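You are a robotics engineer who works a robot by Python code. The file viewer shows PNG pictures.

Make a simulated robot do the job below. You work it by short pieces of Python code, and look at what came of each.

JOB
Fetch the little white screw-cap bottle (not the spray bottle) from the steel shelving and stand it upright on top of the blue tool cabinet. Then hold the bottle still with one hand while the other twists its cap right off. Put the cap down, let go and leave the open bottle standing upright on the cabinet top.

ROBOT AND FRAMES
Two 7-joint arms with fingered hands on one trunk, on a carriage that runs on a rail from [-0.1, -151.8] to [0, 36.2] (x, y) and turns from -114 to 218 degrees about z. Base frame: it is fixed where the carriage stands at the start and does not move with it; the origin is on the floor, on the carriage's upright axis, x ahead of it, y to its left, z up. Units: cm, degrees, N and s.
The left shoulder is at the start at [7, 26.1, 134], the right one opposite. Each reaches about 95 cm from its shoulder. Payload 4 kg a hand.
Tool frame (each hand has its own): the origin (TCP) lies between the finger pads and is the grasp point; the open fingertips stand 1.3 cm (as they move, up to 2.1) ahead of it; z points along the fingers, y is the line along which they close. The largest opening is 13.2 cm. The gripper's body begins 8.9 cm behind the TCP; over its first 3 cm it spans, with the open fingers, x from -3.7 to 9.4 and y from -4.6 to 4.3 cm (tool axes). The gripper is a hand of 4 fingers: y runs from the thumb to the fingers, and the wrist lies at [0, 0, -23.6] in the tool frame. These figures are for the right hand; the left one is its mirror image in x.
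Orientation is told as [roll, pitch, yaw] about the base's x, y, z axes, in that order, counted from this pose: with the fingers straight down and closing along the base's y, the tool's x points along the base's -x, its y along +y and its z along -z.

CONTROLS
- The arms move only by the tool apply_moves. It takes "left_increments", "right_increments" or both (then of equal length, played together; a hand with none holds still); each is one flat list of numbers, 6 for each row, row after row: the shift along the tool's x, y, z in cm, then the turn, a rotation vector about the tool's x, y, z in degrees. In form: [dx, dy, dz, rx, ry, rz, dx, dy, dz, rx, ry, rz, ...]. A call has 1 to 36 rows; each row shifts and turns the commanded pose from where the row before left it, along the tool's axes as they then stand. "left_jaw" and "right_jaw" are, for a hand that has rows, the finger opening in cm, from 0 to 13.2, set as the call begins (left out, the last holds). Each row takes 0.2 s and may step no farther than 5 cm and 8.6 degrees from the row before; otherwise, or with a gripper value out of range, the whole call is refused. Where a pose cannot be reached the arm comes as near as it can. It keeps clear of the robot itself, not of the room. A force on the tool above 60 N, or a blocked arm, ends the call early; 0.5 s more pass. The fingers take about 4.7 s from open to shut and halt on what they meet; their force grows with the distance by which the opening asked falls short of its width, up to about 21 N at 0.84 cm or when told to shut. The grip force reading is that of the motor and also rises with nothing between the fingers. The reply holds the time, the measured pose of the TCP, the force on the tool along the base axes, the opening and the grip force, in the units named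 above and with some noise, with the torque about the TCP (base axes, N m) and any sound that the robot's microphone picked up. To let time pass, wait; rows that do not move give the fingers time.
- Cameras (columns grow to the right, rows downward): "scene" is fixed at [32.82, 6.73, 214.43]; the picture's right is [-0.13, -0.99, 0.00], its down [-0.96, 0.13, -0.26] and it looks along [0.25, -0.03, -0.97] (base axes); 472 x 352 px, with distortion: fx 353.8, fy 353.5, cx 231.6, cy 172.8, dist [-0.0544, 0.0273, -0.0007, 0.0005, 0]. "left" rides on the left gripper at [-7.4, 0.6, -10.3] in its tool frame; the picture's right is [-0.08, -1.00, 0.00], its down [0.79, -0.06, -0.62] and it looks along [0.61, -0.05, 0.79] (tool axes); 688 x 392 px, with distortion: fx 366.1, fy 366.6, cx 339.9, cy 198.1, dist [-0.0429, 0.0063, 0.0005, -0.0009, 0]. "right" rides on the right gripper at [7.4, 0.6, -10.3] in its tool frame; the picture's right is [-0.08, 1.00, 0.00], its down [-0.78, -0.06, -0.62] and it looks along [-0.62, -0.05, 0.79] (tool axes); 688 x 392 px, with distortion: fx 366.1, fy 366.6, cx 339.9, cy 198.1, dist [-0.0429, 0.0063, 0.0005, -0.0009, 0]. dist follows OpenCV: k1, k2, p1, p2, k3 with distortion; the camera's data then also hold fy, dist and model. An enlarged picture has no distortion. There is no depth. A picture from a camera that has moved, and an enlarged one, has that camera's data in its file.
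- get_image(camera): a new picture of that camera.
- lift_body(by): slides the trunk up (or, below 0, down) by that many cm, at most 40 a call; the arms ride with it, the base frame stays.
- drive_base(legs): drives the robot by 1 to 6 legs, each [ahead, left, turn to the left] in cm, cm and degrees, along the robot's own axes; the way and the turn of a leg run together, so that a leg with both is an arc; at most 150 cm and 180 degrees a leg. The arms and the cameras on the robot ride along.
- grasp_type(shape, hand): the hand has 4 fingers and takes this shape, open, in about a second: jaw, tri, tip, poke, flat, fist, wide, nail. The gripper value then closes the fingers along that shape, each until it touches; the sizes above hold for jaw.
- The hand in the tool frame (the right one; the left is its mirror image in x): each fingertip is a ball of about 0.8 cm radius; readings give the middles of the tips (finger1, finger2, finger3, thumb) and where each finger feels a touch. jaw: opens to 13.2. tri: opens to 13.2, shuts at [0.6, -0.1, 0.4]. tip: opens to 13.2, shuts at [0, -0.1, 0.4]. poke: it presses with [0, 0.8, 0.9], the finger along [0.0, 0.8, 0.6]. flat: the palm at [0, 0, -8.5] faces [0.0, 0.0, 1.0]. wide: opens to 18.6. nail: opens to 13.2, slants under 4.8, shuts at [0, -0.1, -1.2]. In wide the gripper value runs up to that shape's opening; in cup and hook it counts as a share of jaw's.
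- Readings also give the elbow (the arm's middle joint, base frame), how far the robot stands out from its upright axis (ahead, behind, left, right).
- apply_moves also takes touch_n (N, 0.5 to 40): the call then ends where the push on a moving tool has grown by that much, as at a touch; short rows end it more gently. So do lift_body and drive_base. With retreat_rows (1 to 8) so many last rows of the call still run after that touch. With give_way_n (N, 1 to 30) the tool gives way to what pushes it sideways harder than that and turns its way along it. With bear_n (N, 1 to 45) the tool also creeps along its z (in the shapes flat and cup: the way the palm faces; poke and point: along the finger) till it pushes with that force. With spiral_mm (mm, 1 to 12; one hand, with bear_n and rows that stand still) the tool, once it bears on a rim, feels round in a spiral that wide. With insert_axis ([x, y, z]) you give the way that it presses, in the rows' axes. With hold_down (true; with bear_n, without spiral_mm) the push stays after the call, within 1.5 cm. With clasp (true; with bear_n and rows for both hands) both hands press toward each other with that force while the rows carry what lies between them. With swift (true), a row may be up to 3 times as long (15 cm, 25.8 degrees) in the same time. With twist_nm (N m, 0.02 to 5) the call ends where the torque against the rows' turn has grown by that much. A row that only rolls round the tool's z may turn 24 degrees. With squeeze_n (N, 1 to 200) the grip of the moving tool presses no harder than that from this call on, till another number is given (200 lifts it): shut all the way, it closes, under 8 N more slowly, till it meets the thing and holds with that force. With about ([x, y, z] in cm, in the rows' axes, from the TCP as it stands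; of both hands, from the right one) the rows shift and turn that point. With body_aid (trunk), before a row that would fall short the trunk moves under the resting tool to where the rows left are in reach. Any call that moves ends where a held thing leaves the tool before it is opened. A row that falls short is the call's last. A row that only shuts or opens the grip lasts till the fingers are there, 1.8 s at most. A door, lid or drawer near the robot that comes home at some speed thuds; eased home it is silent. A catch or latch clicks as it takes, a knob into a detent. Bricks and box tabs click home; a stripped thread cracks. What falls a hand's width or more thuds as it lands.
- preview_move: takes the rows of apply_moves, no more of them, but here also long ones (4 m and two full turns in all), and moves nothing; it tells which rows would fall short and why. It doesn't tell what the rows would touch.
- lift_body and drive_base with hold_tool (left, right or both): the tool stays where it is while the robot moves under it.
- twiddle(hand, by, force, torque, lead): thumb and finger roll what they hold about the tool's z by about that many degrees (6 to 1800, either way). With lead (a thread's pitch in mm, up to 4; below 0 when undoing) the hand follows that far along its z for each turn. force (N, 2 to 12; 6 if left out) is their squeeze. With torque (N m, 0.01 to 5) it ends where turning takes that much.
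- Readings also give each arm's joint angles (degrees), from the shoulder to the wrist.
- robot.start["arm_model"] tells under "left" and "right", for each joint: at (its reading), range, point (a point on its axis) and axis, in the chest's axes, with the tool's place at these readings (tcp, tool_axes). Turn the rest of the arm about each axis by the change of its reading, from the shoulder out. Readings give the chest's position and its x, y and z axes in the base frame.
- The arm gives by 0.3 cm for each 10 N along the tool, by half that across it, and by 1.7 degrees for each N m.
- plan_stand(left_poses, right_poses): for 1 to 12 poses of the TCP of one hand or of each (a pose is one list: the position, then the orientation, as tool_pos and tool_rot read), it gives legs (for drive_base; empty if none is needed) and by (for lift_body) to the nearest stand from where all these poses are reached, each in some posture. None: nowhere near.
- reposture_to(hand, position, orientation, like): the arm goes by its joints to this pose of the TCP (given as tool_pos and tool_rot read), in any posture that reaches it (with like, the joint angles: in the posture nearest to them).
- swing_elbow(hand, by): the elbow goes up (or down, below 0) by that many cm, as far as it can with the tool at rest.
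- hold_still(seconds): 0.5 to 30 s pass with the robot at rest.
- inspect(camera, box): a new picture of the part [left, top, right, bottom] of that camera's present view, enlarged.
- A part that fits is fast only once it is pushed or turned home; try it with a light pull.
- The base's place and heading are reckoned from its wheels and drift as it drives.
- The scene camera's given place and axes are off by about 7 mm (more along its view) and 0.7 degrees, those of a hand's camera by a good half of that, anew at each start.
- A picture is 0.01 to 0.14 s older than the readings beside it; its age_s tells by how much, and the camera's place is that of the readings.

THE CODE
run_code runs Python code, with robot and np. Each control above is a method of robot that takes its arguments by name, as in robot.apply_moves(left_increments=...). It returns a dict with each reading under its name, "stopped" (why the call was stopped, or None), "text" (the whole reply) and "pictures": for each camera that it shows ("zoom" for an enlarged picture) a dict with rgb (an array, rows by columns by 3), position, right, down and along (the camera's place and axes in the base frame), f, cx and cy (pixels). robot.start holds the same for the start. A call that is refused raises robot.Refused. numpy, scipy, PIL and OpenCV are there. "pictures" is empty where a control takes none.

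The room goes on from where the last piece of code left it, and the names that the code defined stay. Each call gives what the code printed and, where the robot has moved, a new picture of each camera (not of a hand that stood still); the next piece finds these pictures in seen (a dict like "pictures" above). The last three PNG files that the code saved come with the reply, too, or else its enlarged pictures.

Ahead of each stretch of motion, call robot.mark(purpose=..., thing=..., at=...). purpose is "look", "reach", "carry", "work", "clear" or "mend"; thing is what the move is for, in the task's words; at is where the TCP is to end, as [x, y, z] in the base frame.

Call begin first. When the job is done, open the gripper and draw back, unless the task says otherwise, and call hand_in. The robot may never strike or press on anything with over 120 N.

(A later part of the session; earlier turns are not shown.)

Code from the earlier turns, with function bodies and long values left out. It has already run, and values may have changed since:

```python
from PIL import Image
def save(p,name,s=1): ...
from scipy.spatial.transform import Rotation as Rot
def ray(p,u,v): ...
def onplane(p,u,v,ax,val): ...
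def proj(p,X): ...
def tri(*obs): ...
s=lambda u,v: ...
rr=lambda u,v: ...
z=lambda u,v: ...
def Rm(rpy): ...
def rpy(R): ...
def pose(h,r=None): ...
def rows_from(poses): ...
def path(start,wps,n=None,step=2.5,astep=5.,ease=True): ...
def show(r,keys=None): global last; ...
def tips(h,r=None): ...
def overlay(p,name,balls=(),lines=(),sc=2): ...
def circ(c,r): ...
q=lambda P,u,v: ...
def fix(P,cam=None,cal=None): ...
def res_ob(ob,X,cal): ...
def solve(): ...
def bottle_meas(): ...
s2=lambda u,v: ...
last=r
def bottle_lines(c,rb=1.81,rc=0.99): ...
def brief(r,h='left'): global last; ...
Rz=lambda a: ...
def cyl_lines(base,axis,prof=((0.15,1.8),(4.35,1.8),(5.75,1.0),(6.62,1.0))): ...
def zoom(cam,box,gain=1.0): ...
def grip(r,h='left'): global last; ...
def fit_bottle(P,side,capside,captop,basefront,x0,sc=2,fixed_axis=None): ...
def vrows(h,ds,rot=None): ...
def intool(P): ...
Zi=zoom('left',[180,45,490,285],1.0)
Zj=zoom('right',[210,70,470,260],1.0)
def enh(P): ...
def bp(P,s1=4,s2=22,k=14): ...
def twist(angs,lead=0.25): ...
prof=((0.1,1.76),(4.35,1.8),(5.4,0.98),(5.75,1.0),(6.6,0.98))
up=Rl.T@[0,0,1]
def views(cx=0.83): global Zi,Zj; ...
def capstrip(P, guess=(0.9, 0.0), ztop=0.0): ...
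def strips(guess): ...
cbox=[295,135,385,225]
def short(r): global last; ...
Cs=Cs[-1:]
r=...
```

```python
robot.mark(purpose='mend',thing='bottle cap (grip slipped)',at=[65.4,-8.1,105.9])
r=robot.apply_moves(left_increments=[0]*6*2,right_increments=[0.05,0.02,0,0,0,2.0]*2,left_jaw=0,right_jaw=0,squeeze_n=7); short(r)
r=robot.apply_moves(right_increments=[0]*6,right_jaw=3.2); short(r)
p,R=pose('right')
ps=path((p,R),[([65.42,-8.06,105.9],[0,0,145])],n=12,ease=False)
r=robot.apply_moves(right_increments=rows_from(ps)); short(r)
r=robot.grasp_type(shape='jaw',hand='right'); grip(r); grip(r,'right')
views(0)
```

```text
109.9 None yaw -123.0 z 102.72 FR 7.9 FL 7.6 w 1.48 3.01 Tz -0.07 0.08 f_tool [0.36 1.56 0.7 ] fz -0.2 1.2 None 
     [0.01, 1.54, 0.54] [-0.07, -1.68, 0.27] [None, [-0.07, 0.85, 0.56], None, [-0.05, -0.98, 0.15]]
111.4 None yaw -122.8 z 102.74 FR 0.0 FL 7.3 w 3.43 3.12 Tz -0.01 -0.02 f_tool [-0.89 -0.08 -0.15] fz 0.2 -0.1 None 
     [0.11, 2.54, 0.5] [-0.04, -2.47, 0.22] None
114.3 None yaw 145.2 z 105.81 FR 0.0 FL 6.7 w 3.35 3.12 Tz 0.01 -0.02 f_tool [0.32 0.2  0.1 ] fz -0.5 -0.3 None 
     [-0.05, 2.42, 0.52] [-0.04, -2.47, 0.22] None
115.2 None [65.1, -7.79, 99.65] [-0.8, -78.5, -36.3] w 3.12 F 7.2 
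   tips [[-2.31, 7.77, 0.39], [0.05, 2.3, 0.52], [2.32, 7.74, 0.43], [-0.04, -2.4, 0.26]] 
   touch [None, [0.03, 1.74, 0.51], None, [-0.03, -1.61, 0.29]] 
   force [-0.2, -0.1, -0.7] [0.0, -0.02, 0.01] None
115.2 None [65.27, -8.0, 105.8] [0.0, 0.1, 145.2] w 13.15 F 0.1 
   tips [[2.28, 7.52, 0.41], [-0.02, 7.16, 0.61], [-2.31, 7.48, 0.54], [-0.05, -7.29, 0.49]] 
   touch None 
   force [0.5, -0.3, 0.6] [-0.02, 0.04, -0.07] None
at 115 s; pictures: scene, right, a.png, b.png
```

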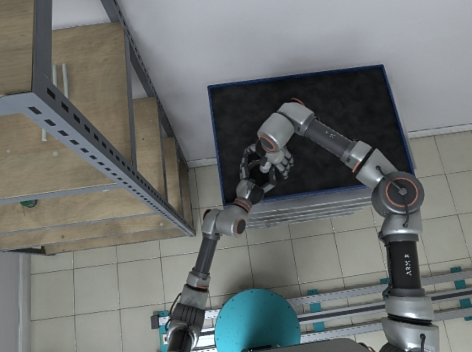

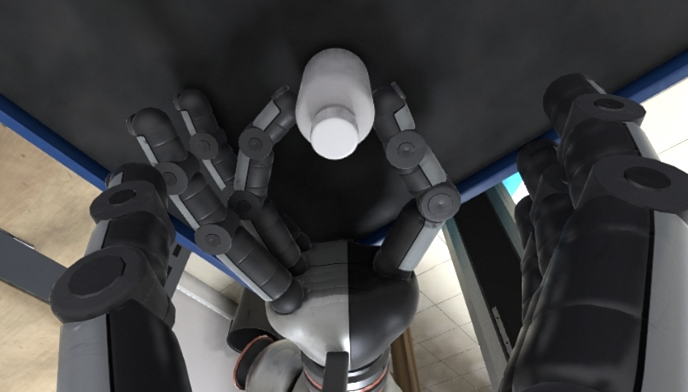

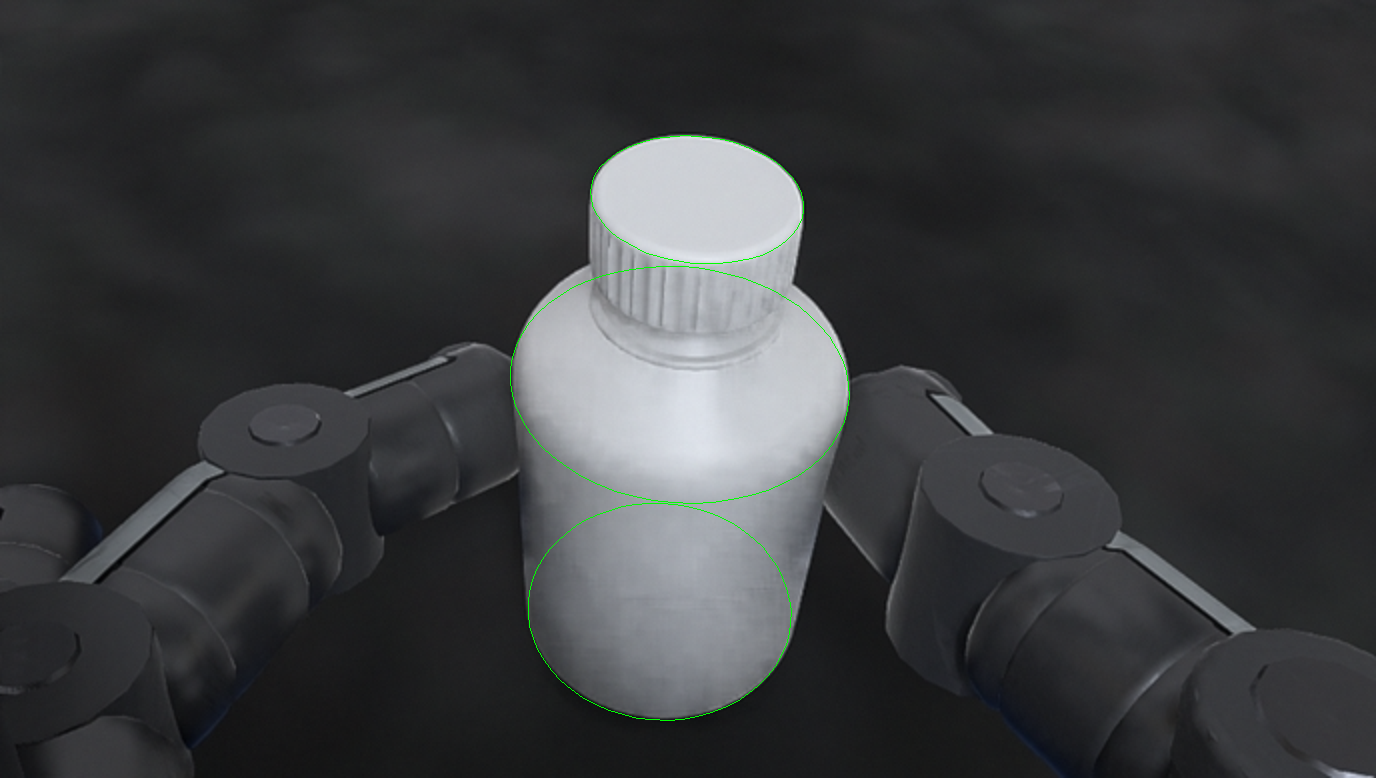

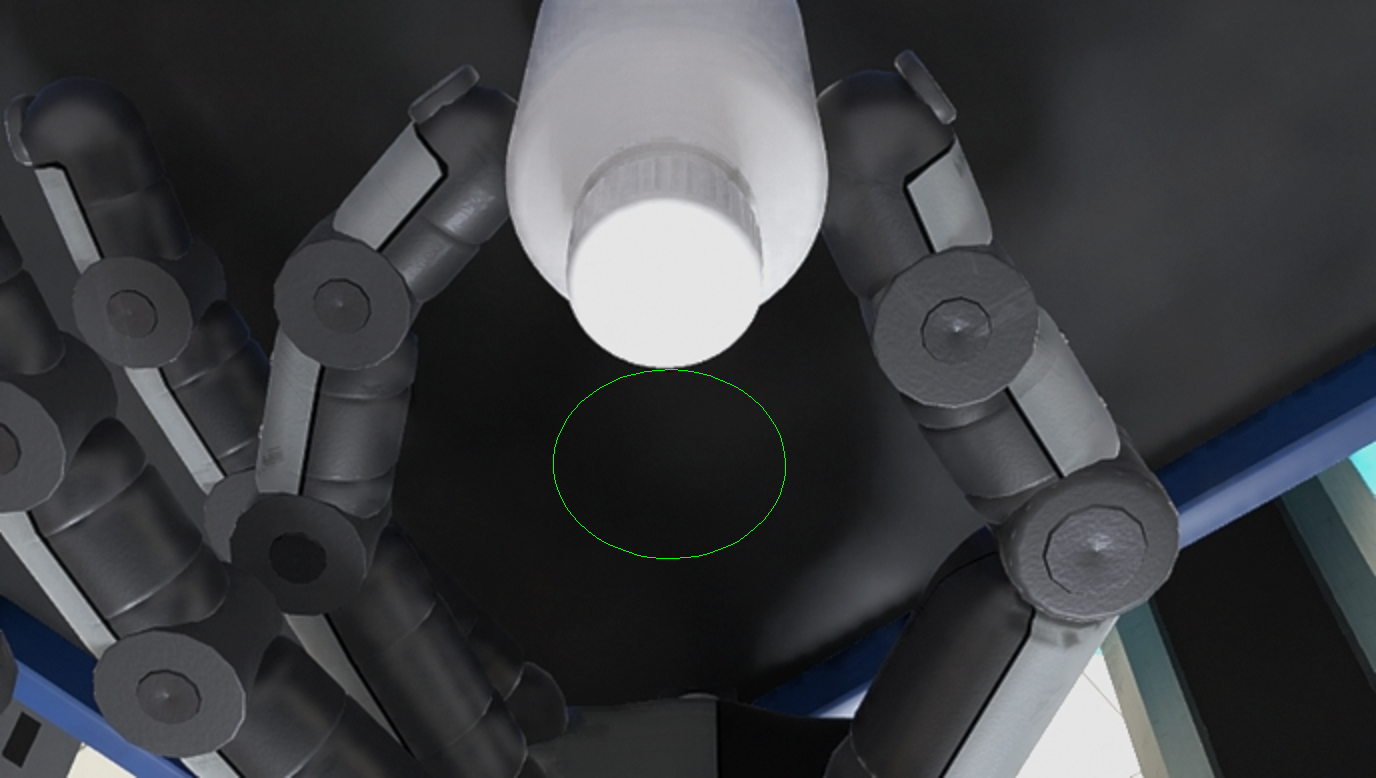

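```python
p,R=pose('right')
ct=onplane(*q(fix(intool(Zj)),665,281),2,3.15); CAP=p+R@ct; print(ct,CAP)
TILT=Rot.from_rotvec(np.radians([-4,-3,0])).as_matrix()
G=np.array([-0.93,0.03,0.08])
y0=last['right_tool_rot'][2]
dy=np.array([1,2,3,4,4,5,5,5,6,6,6,7,7,8,8,8,8,8,8,7,5,3,1]); yaws=y0-np.cumsum(dy); print(yaws[-1])
fz=np.r_[np.zeros(13),0.04,0.12,0.24,0.38,0.52,0.66,0.79,0.89,0.96,1]
ft=np.clip(np.arange(1,24)/12,0,1)
ps=[(p,R)]
for y_,a_,b_ in zip(yaws,fz,ft):
    Rk=Rm([0,0,y_])@Rot.from_rotvec(b_*np.radians([-4,-3,0])).as_matrix()
    g=np.array([ct[0]+(G[0]-ct[0])*b_,ct[1]+(G[1]-ct[1])*b_,G[2]])
    ps.append((CAP+[0,0,(1-a_)*(3.15-G[2])]-Rk@g,Rk))
rows=rows_from(ps)
pv=robot.preview_move(right_increments=rows); print(pv['text'][:200])
if pv['text'].startswith('every'):
    robot.mark(purpose='reach',thing='bottle cap',at=[float(v) for v in ps[-1][0]])
    r=robot.apply_moves(right_increments=rows,right_jaw=2.8); grip(r); grip(r,'right')
def views(g=None):
    global Zi,Zj
    g=G if g is None else np.array(g)
    Zi=zoom('left',[180,45,490,285],1.0); overlay(fix(intool(Zi)),'a.png',[],[L for i,L in enumerate(cyl_lines(np.array([0,0.02,0.45])-3.43*up,up,prof)) if i in(0,1,4)])
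    Zj=zoom('right',[210,70,470,260],0.9); overlay(fix(intool(Zj)),'b.png',[],cyl_lines(g,pose('right')[1].T@[0,0,1],((0,0.98),)))
views()
```

```text
[ 0.07 -0.06  3.15] [ 65.37  -7.99 102.65]
20.19999999999999
every row is in reach
right fingertips at the last pose, as now bent (base frame): [[59.8, -2.1, 102.6], [62.1, -1.6, 102.6], [64.2, -0.6, 102.8], [67.1, -15.2, 101.7]]
120.2 None [65.1, -7.79, 99.65] [-0.8, -78.5, -36.3] w 3.12 F 7.3 
   tips [[-2.31, 7.77, 0.39], [0.05, 2.3, 0.52], [2.32, 7.74, 0.43], [-0.04, -2.4, 0.26]] 
   touch [None, [-0.04, 1.64, 0.4], None, [0.03, -1.64, 0.29]] 
   force [0.3, 0.6, -0.5] [0.04, 0.0, -0.02] None
120.2 None [64.67, -8.37, 102.57] [4.0, -3.1, 19.8] w 2.74 F 0.1 
   tips [[2.31, 2.22, 0.54], [0.01, 2.25, 0.52], [-2.33, 2.22, 0.51], [0.01, -2.47, 0.53]] 
   touch None 
   force [0.4, -0.3, 0.4] [-0.01, -0.01, -0.01] None
at 120 s; pictures: scene, right, a.png, b.png
```

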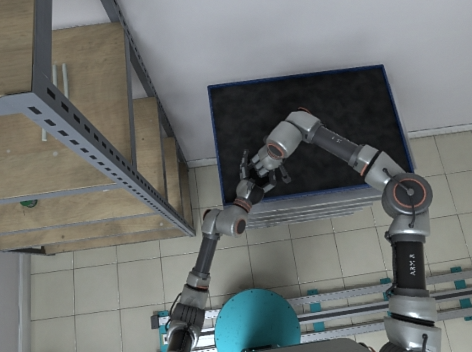

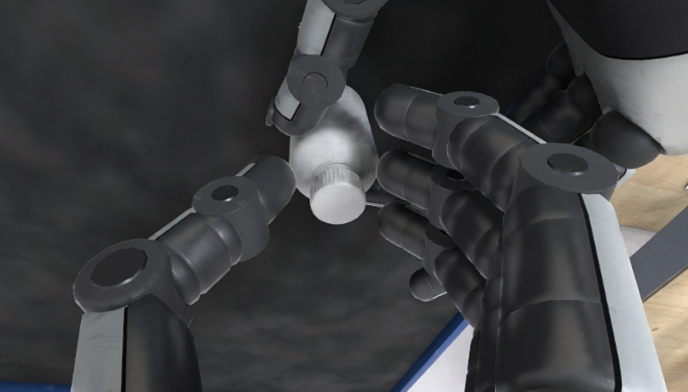

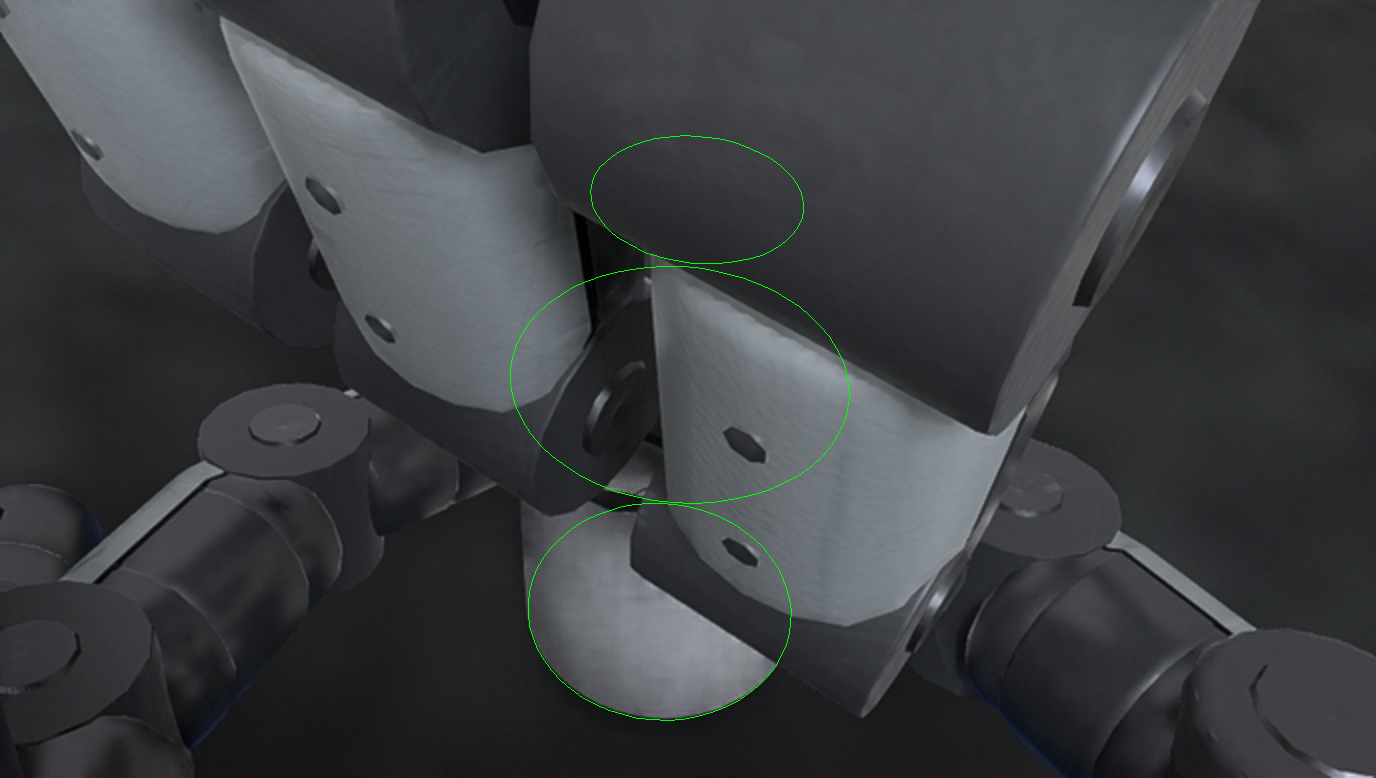

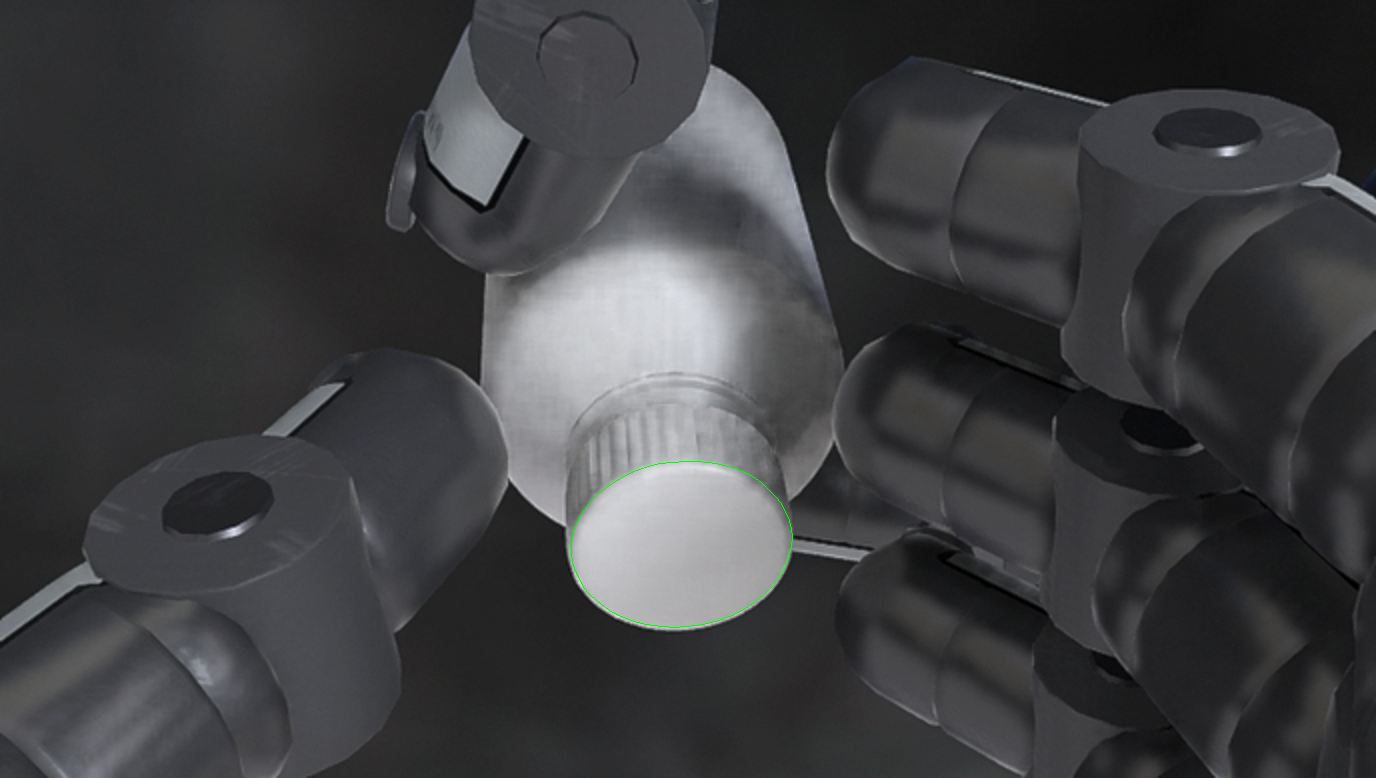

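```python
r=robot.apply_moves(right_increments=[0]*6*4,right_jaw=0,squeeze_n=5); grip(r,'right')
if r['right_touch'] and r['right_touch'][2] is not None:
    r=robot.apply_moves(left_increments=[0]*6*3,right_increments=[0]*6*3,left_jaw=0,right_jaw=0,squeeze_n=19); grip(r); grip(r,'right')
views()
```

```text
122.4 None [64.66, -8.37, 102.57] [4.1, -3.0, 20.0] w 0.59 F 3.1 
   tips [[2.26, 0.71, 0.48], [0.09, 1.38, 0.58], [-2.31, 0.91, 0.55], [-0.07, -1.42, 0.4]] 
   touch [None, [-0.25, 0.89, 0.61], [-1.73, 0.51, 0.55], [-0.22, -0.66, 0.43]] 
   force [-0.11, -0.13, 0.26] [-0.03, 0.01, 0.03] None
123.2 None [65.11, -7.77, 99.67] [-1.0, -78.6, -36.2] w 3.05 F 19.7 
   tips [[-2.32, 7.74, 0.27], [0.05, 2.3, 0.52], [2.23, 7.93, 0.32], [-0.03, -2.32, 0.31]] 
   touch [None, [-0.07, 1.81, 0.57], None, [0.0, -1.67, 0.28]] 
   force [0.29, 0.49, 0.3] [0.02, 0.05, -0.01] None
123.2 None [64.66, -8.37, 102.55] [4.1, -2.8, 20.1] w 0.51 F 13.4 
   tips [[2.27, 0.11, 0.28], [0.09, 1.38, 0.58], [-2.29, 0.67, 0.48], [0.04, -1.19, 0.32]] 
   touch [None, [-0.3, 0.89, 0.55], [-1.75, 0.54, 0.35], [-0.24, -0.6, 0.44]] 
   force [-0.32, -0.71, -0.16] [0.01, 0.03, 0.05] None
at 123 s; pictures: scene, right, a.png, b.png
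```

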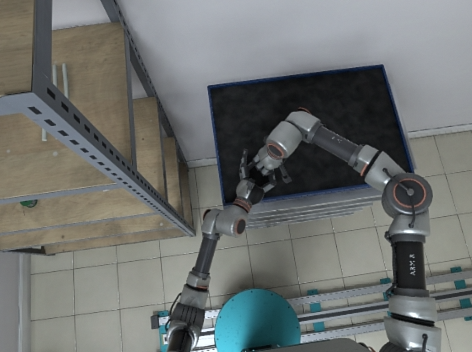

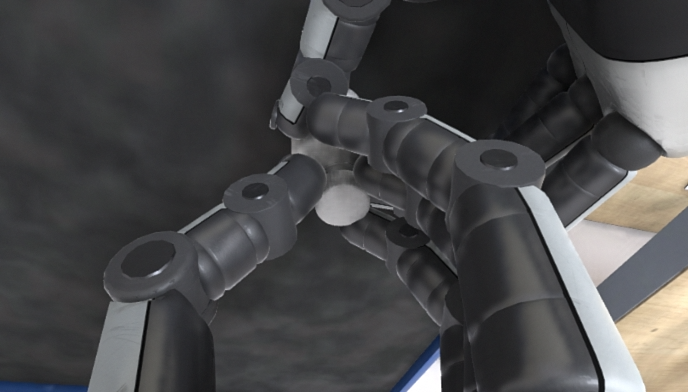

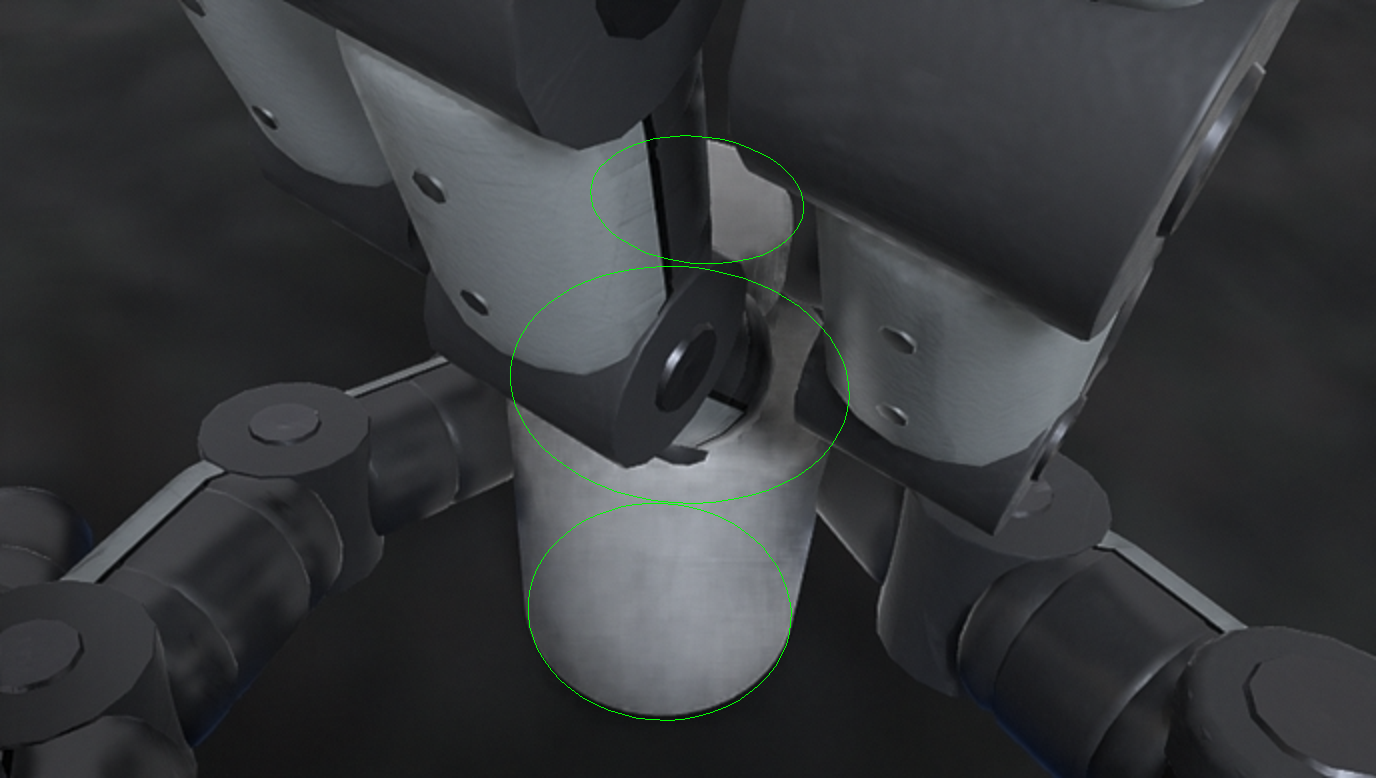

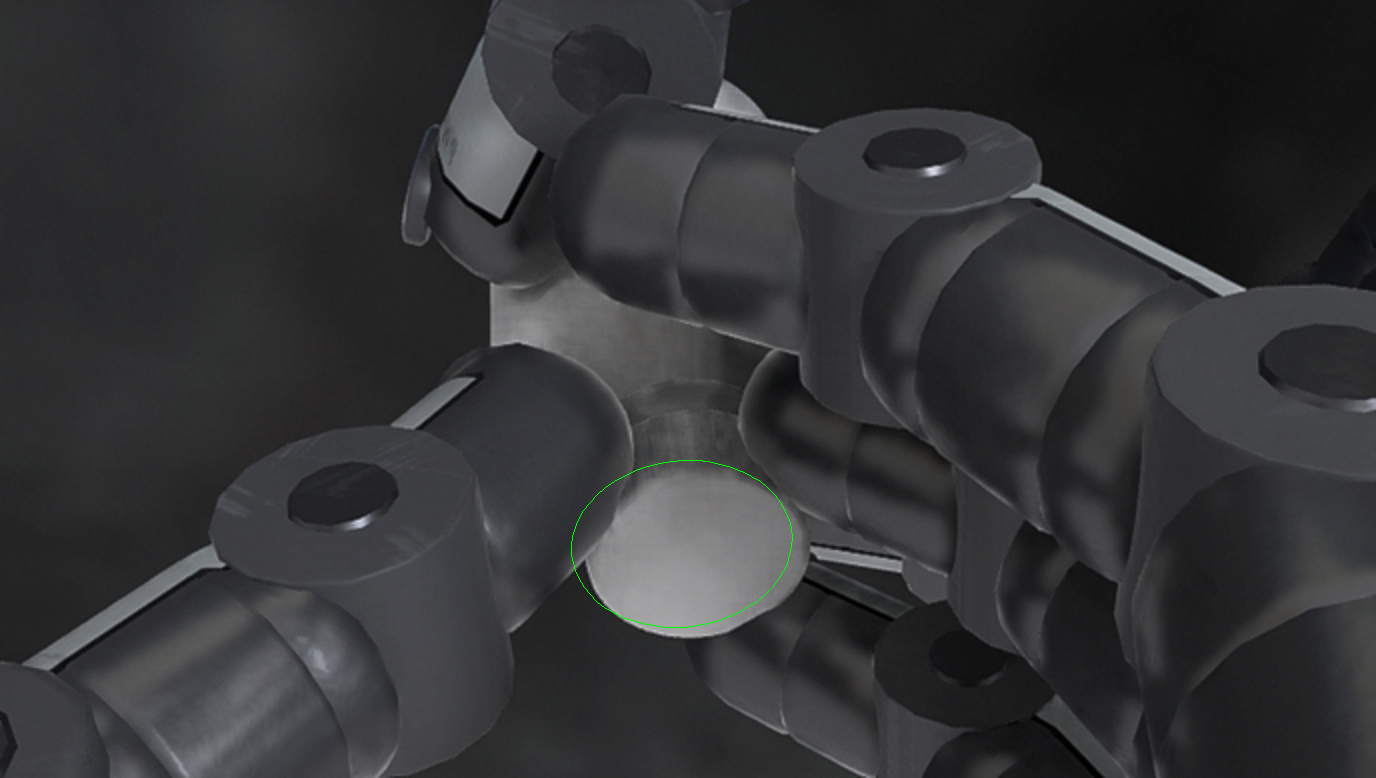

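```python
robot.mark(purpose='work',thing='bottle cap',at=[64.9,-8.7,102.6])
def vtwist(angs,lead=0.0):
    u=pose('right')[1].T@np.array([0,0,1.]); out=[]
    for a in angs: out+=list(u*lead*a/360)+list(u*a)
    return [float(v) for v in out]
AB=[-1.0,0.12,0.4]
cbox=[305,160,380,235]
Cs=[zoom('right',cbox,1.0)]
for i in range(4):
    r=robot.apply_moves(right_increments=vtwist([2.5,2.5]),about=AB,twist_nm=0.3); f=short(r); print('    ',r['right_fingertips'][2],'L',r['left_fingertips'][1],r['left_fingertips'][3],r.get('left_touch'))
    Cs.append(zoom('right',cbox,1.0))
    T=0.5*(r['left_ft_torque'][2]-r['right_ft_torque'][2])
    if r['stopped'] or np.linalg.norm(f[:2])>4 or T>0.27: break
strips((-1.0,0.15));views()
```

```text
123.9 None yaw 25.0 z 102.49 FR 13.6 FL 19.3 w 0.56 3.05 Tz 0.0 -0.03 f_tool [-0.43 -0.16 -0.44] fz 0.3 -0.6 None 
     [0.09, 1.38, 0.58] [0.04, -1.19, 0.32] [None, [-0.24, 0.9, 0.47], [-1.83, 0.54, 0.47], [-0.27, -0.64, 0.39]]
     [-2.29, 0.67, 0.48] L [0.05, 2.3, 0.52] [-0.03, -2.32, 0.31] [None, [0.01, 1.77, 0.58], None, [0.04, -1.69, 0.38]]
124.8 None yaw 30.1 z 102.68 FR 13.2 FL 19.2 w 0.55 3.05 Tz -0.02 0.03 f_tool [ 1.1  -0.39  0.37] fz 0.0 0.9 None 
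     [-0.01, 1.26, 0.58] [0.04, -1.19, 0.32] [None, [-0.32, 0.9, 0.4], [-1.97, 0.46, 0.37], [-0.37, -0.69, 0.31]]
     [-2.29, 0.67, 0.48] L [0.05, 2.3, 0.52] [-0.03, -2.32, 0.31] [None, [0.04, 1.81, 0.57], None, [0.0, -1.68, 0.28]]
125.7 None yaw 35.0 z 102.65 FR 19.2 FL 18.7 w 0.56 3.0 Tz -0.03 0.05 f_tool [ 0.62 -0.1   0.41] fz 0.6 1.5 None 
     [-0.01, 1.26, 0.58] [0.04, -1.19, 0.32] [None, [-0.36, 0.91, 0.56], [-1.77, 0.41, 0.3], [-0.41, -0.73, 0.28]]
     [-2.29, 0.7, 0.4] L [0.05, 2.3, 0.52] [-0.03, -2.32, 0.31] [None, [0.0, 1.83, 0.52], None, [-0.03, -1.69, 0.29]]
126.5 None yaw 39.7 z 102.71 FR 18.7 FL 18.7 w 0.57 2.99 Tz -0.1 0.1 f_tool [0.17 0.42 1.02] fz -0.1 1.9 None 
     [0.04, 1.4, 0.48] [0.02, -1.09, 0.23] [None, [-0.3, 0.84, 0.52], [-1.91, 0.5, 0.47], [-0.36, -0.62, 0.28]]
     [-2.29, 0.63, 0.36] L [0.05, 2.3, 0.52] [-0.03, -2.32, 0.31] [None, [0.04, 1.76, 0.49], None, [-0.05, -1.72, 0.3]]
[array([-0.92,  0.08]), array([-0.95,  0.04]), array([-1.01,  0.1 ]), array([-1.03,  0.1 ]), array([-1.03,  0.13])]
at 126 s; pictures: scene, right, c.png, a.png, b.png
```

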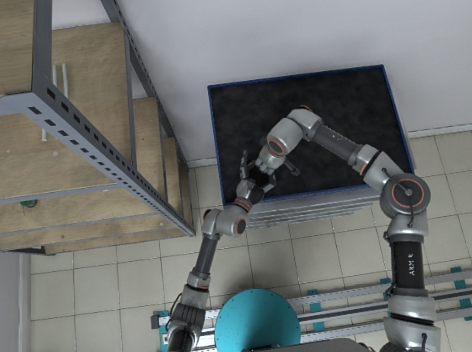

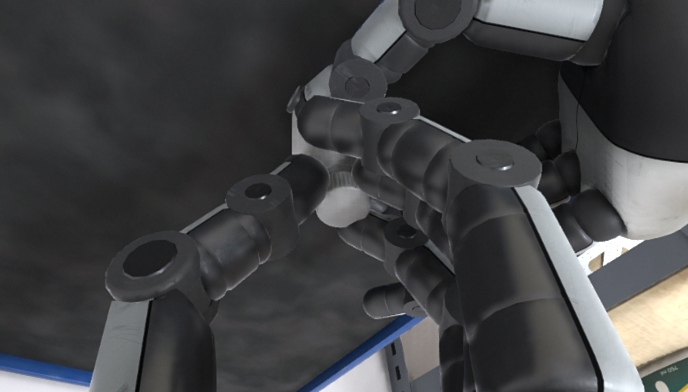

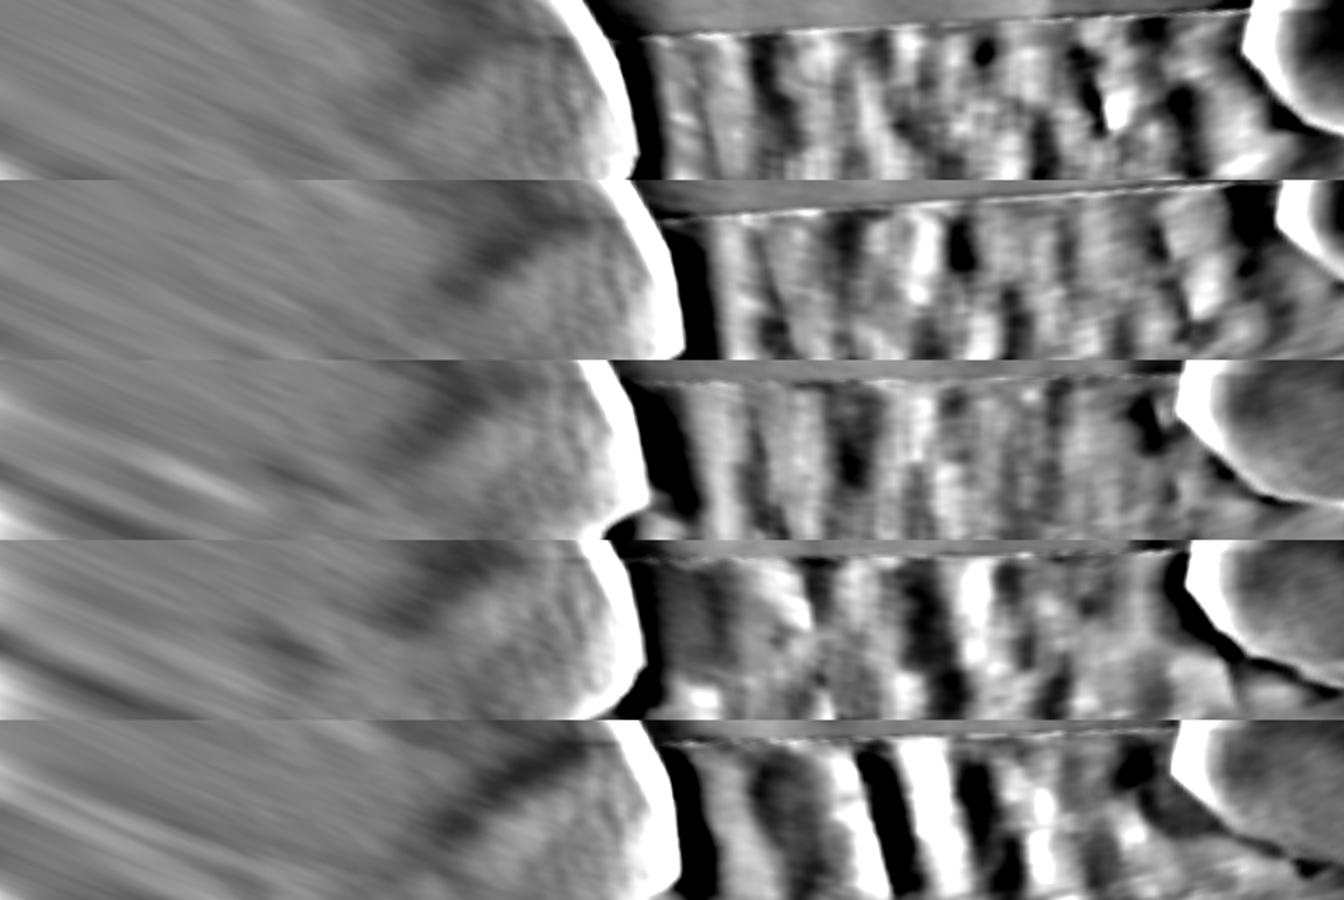

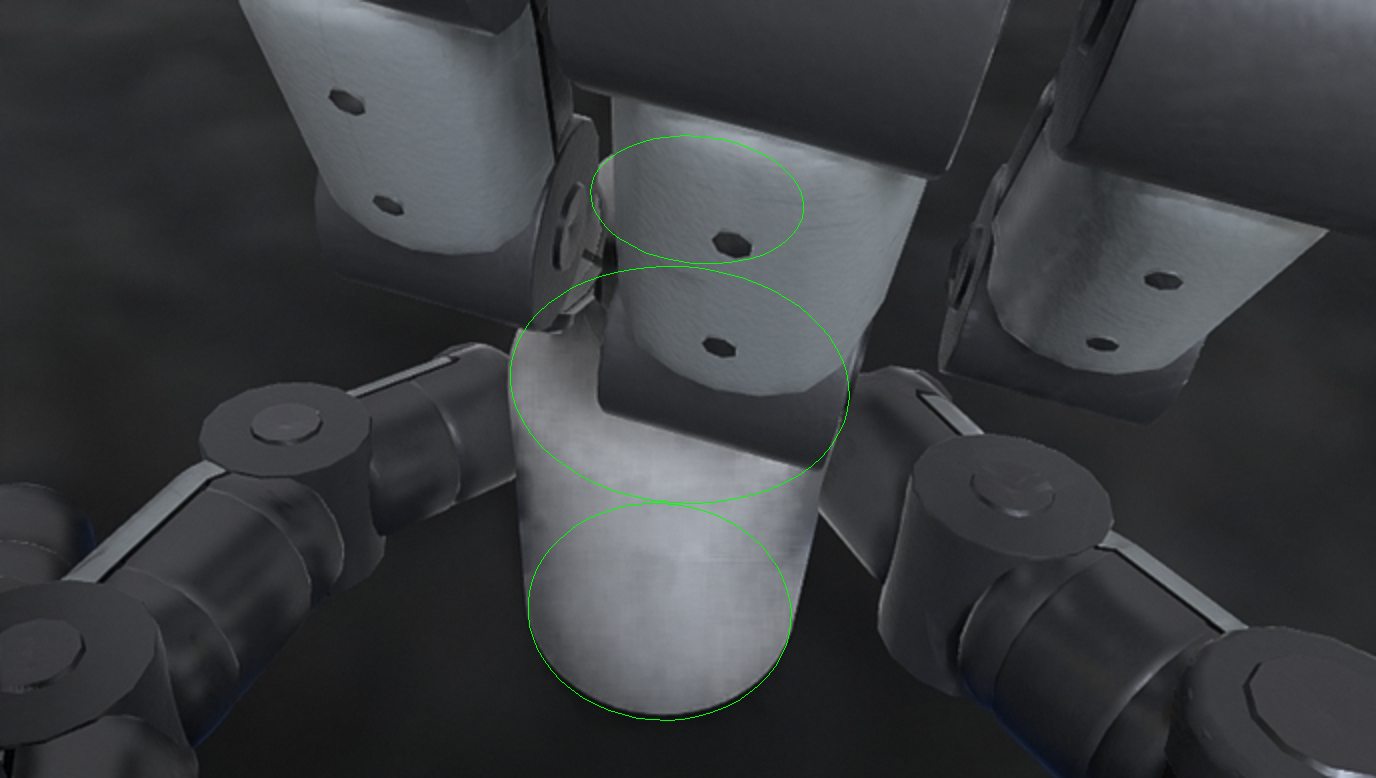

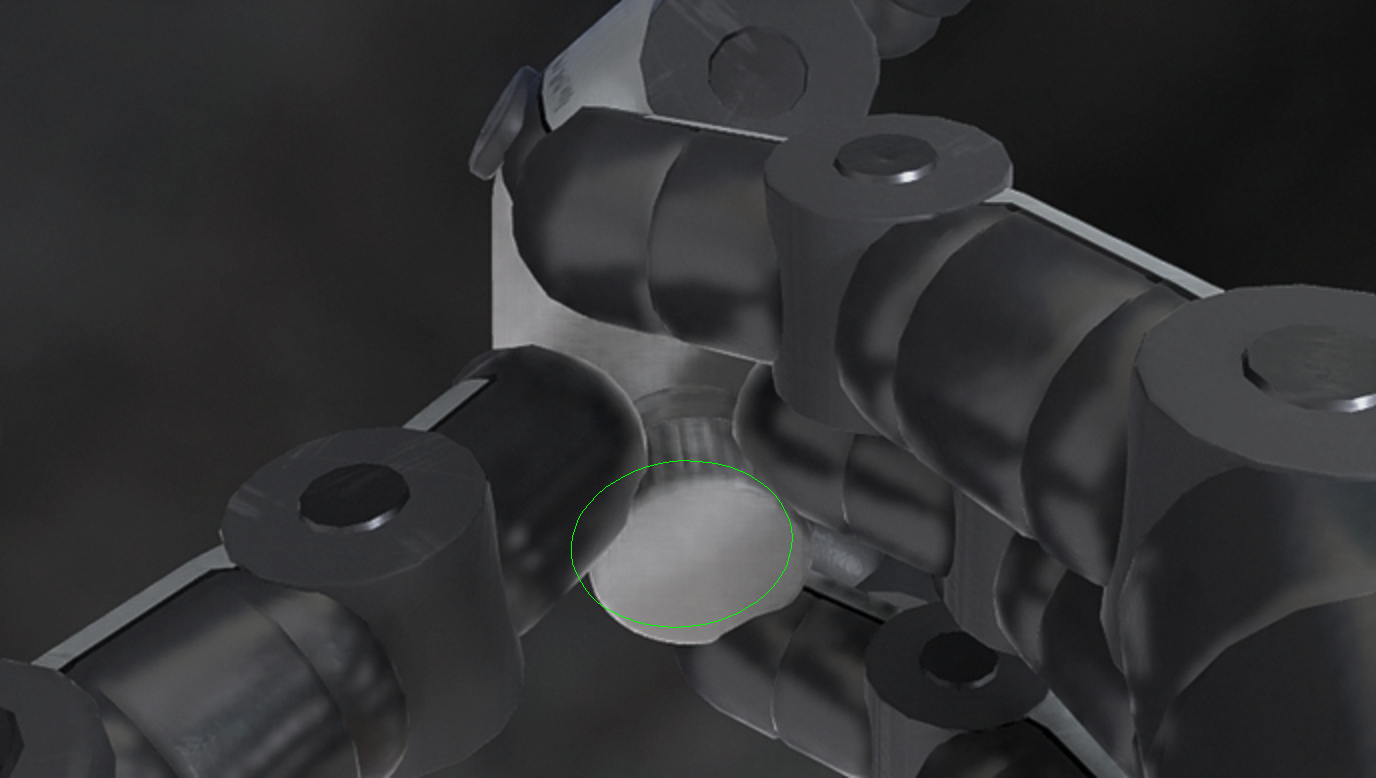

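```python
Cs=Cs[-1:]
for i in range(4):
    r=robot.apply_moves(right_increments=vtwist([6.5]),about=AB,twist_nm=0.3); f=short(r); print('    ',r['right_fingertips'][2],'L',r['left_fingertips'][1],r['left_fingertips'][3],r.get('left_touch'))
    Cs.append(zoom('right',cbox,1.0))
    T=0.5*(r['left_ft_torque'][2]-r['right_ft_torque'][2])
    if r['stopped'] or np.linalg.norm(f[:2])>4 or T>0.3: break
strips((-1.0,0.15));views()
```

```text
127.5 None yaw 46.3 z 102.62 FR 18.8 FL 19.4 w 0.57 2.99 Tz -0.13 0.1 f_tool [0.71 0.33 0.99] fz 0.5 2.5 None 
     [0.04, 1.4, 0.48] [0.02, -1.09, 0.23] [None, [-0.27, 1.03, 0.45], [-1.75, 0.39, 0.46], [-0.29, -0.51, 0.29]]
     [-2.29, 0.63, 0.36] L [0.02, 2.24, 0.5] [-0.04, -2.45, 0.22] [None, [0.01, 1.79, 0.45], None, [0.08, -1.74, 0.29]]
128.1 None yaw 52.7 z 102.54 FR 19.1 FL 19.2 w 0.55 2.99 Tz -0.11 0.11 f_tool [-0.16 -0.13  1.9 ] fz 0.1 3.9 None 
     [0.01, 1.49, 0.57] [0.02, -1.09, 0.23] [None, [-0.27, 0.98, 0.5], [-1.87, 0.44, 0.33], [-0.31, -0.48, 0.28]]
     [-2.34, 0.52, 0.45] L [0.02, 2.24, 0.5] [-0.04, -2.45, 0.22] [None, [0.01, 1.75, 0.51], None, [-0.05, -1.81, 0.25]]
128.7 None yaw 59.5 z 102.73 FR 19.0 FL 18.5 w 0.56 2.99 Tz -0.11 0.09 f_tool [ 1.26 -0.5   1.21] fz 0.6 3.2 None 
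     [-0.01, 1.53, 0.44] [-0.03, -1.08, 0.19] [None, [-0.39, 1.07, 0.51], [-1.9, 0.41, 0.39], [-0.35, -0.51, 0.24]]
     [-2.31, 0.25, 0.14] L [0.02, 2.24, 0.5] [-0.04, -2.45, 0.22] [None, [-0.07, 1.69, 0.5], None, [-0.04, -1.68, 0.3]]
129.9 None yaw 65.9 z 102.72 FR 18.8 FL 19.0 w 0.47 2.99 Tz -0.19 0.17 f_tool [0.17 1.34 0.13] fz 1.9 2.0 None 
     [-0.01, 1.53, 0.44] [-0.03, -1.08, 0.19] [None, [-0.24, 1.05, 0.47], [-1.88, 0.5, 0.5], [-0.38, -0.51, 0.19]]
     [-2.32, 0.1, 0.17] L [0.02, 2.24, 0.5] [-0.04, -2.45, 0.22] [None, [0.02, 1.7, 0.48], None, [0.03, -1.69, 0.3]]
[array([-1.03,  0.13]), array([-0.95,  0.07]), array([-0.97,  0.25]), array([-0.89,  0.34]), array([-0.88,  0.34])]
at 130 s; pictures: scene, right, c.png, a.png, b.png
```

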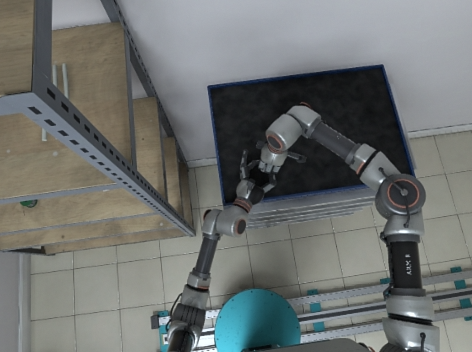

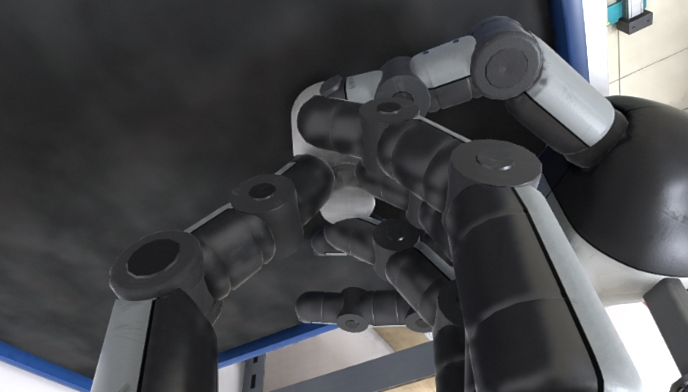

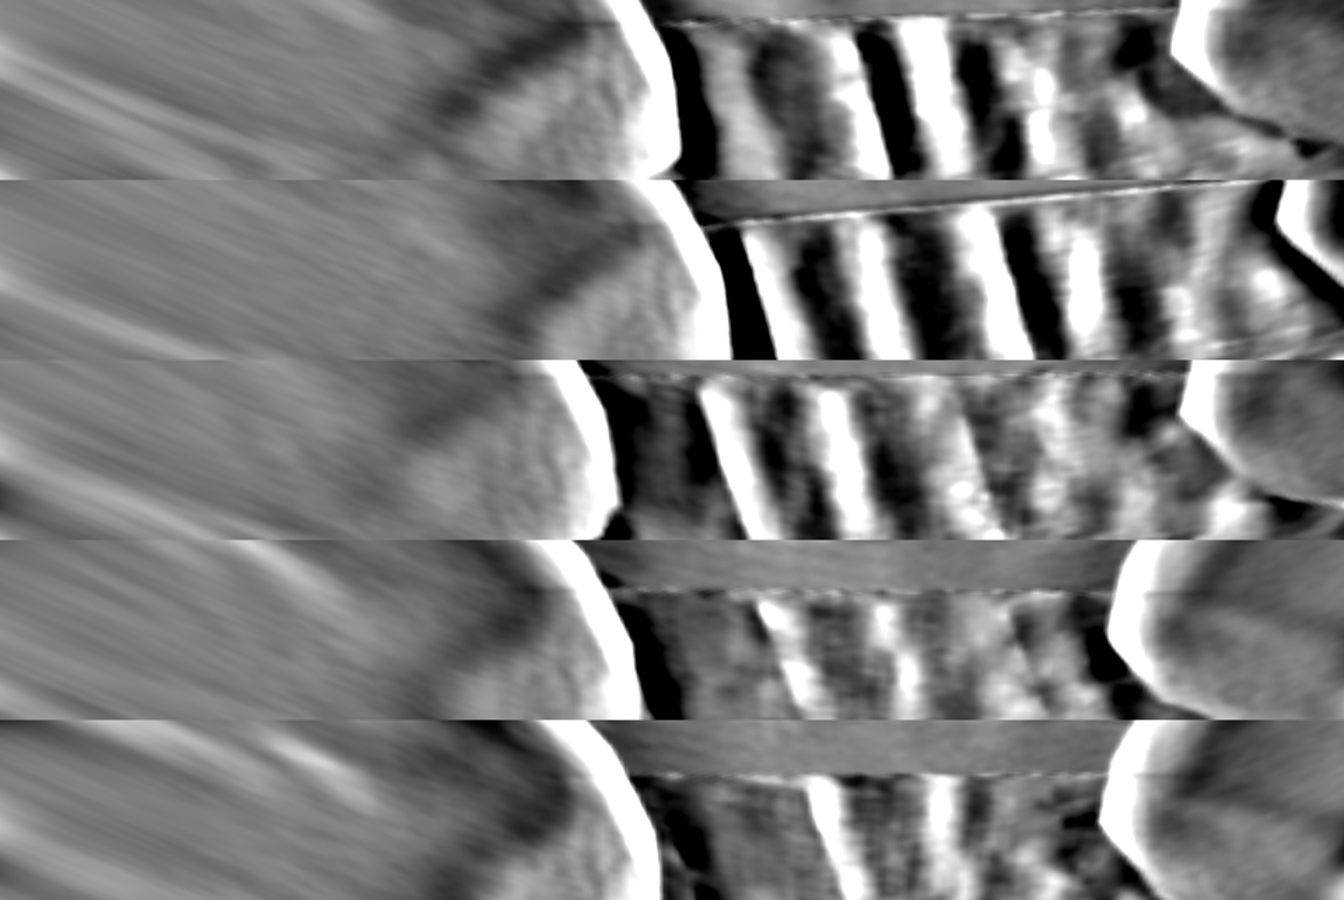

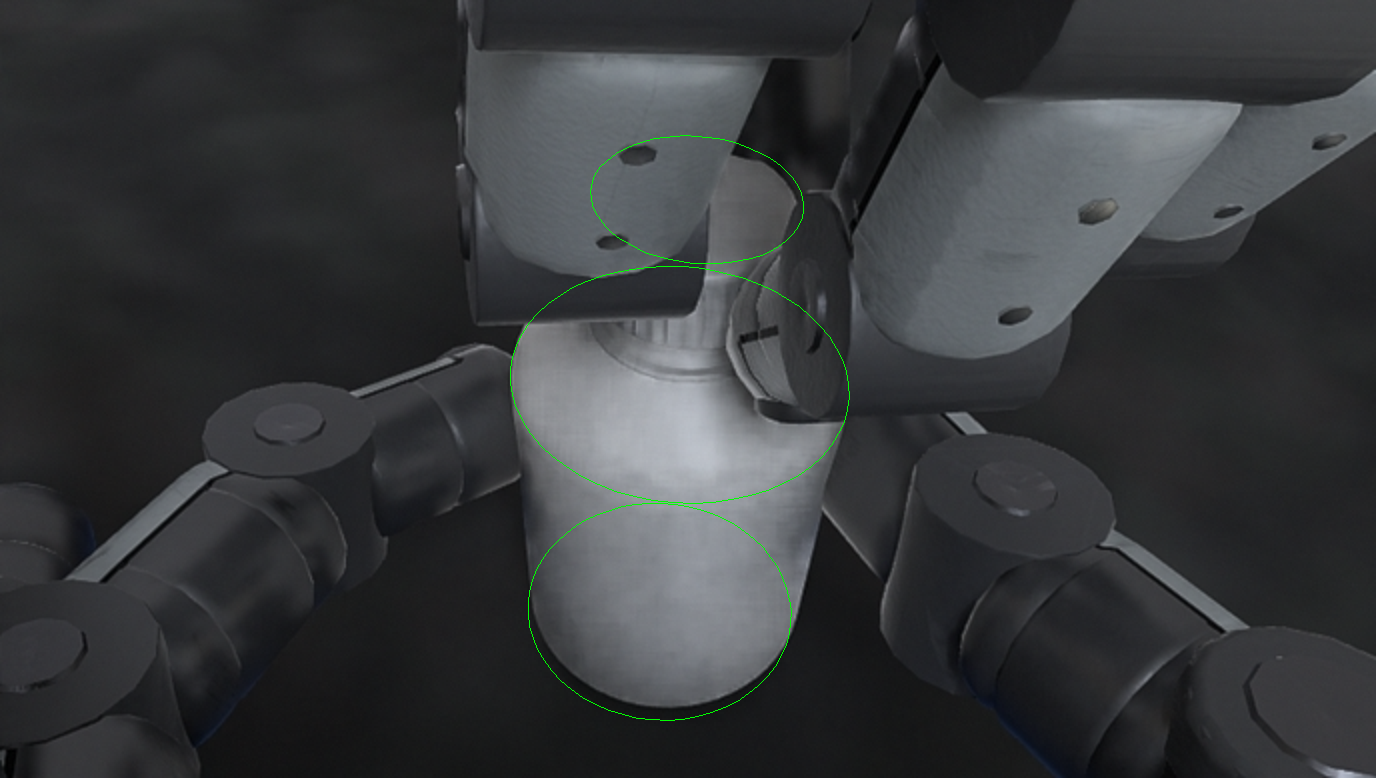

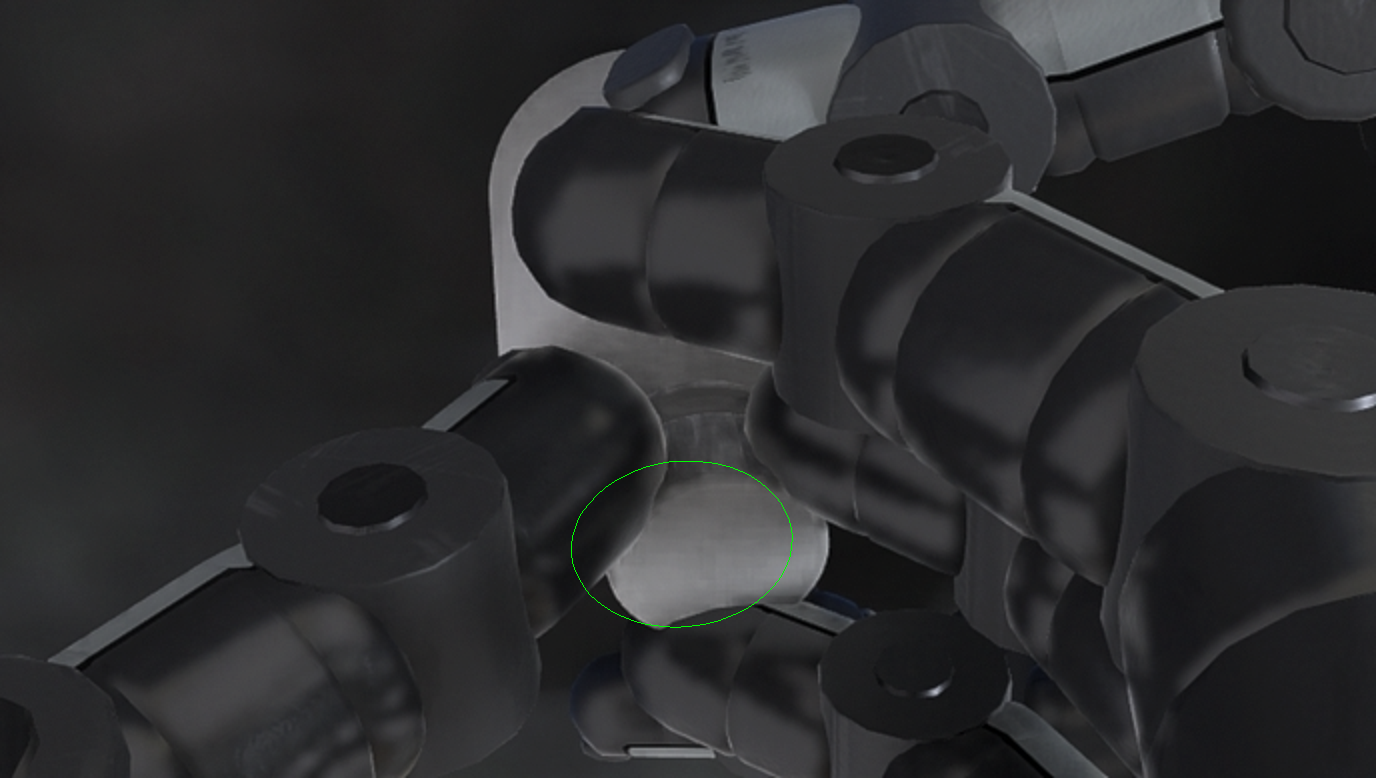

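```python
AB=[-0.88,0.28,0.4]
rows=vtwist([22,22]); rows[2]+=0.1; rows[8]+=0.05
Cs=Cs[-1:]
r=robot.apply_moves(right_increments=rows,about=AB,twist_nm=0.35,swift=True); f=short(r); print('    ',r['right_fingertips'][2],'L',r['left_fingertips'][1],r['left_fingertips'][3],r.get('left_touch'))
Cs.append(zoom('right',cbox,1.0))
strips((-0.9,0.25));views()
```

```text
130.6 None yaw 110.1 z 102.71 FR 19.3 FL 19.1 w 0.51 2.98 Tz -0.03 0.05 f_tool [ 0.49  0.44 -1.6 ] fz 5.1 1.9 None 
     [-0.04, 1.35, 0.4] [-0.03, -1.08, 0.19] [None, [-0.35, 1.03, 0.54], [-1.88, 0.82, 0.51], [-0.51, -0.52, 0.21]]
     [-2.32, 0.33, 0.33] L [0.02, 2.24, 0.5] [-0.04, -2.45, 0.22] [None, [-0.07, 1.7, 0.47], None, [0.01, -1.67, 0.24]]
[array([-0.88,  0.35]), array([-1.12,  0.3 ])]
at 131 s; pictures: scene, right, c.png, a.png, b.png
```

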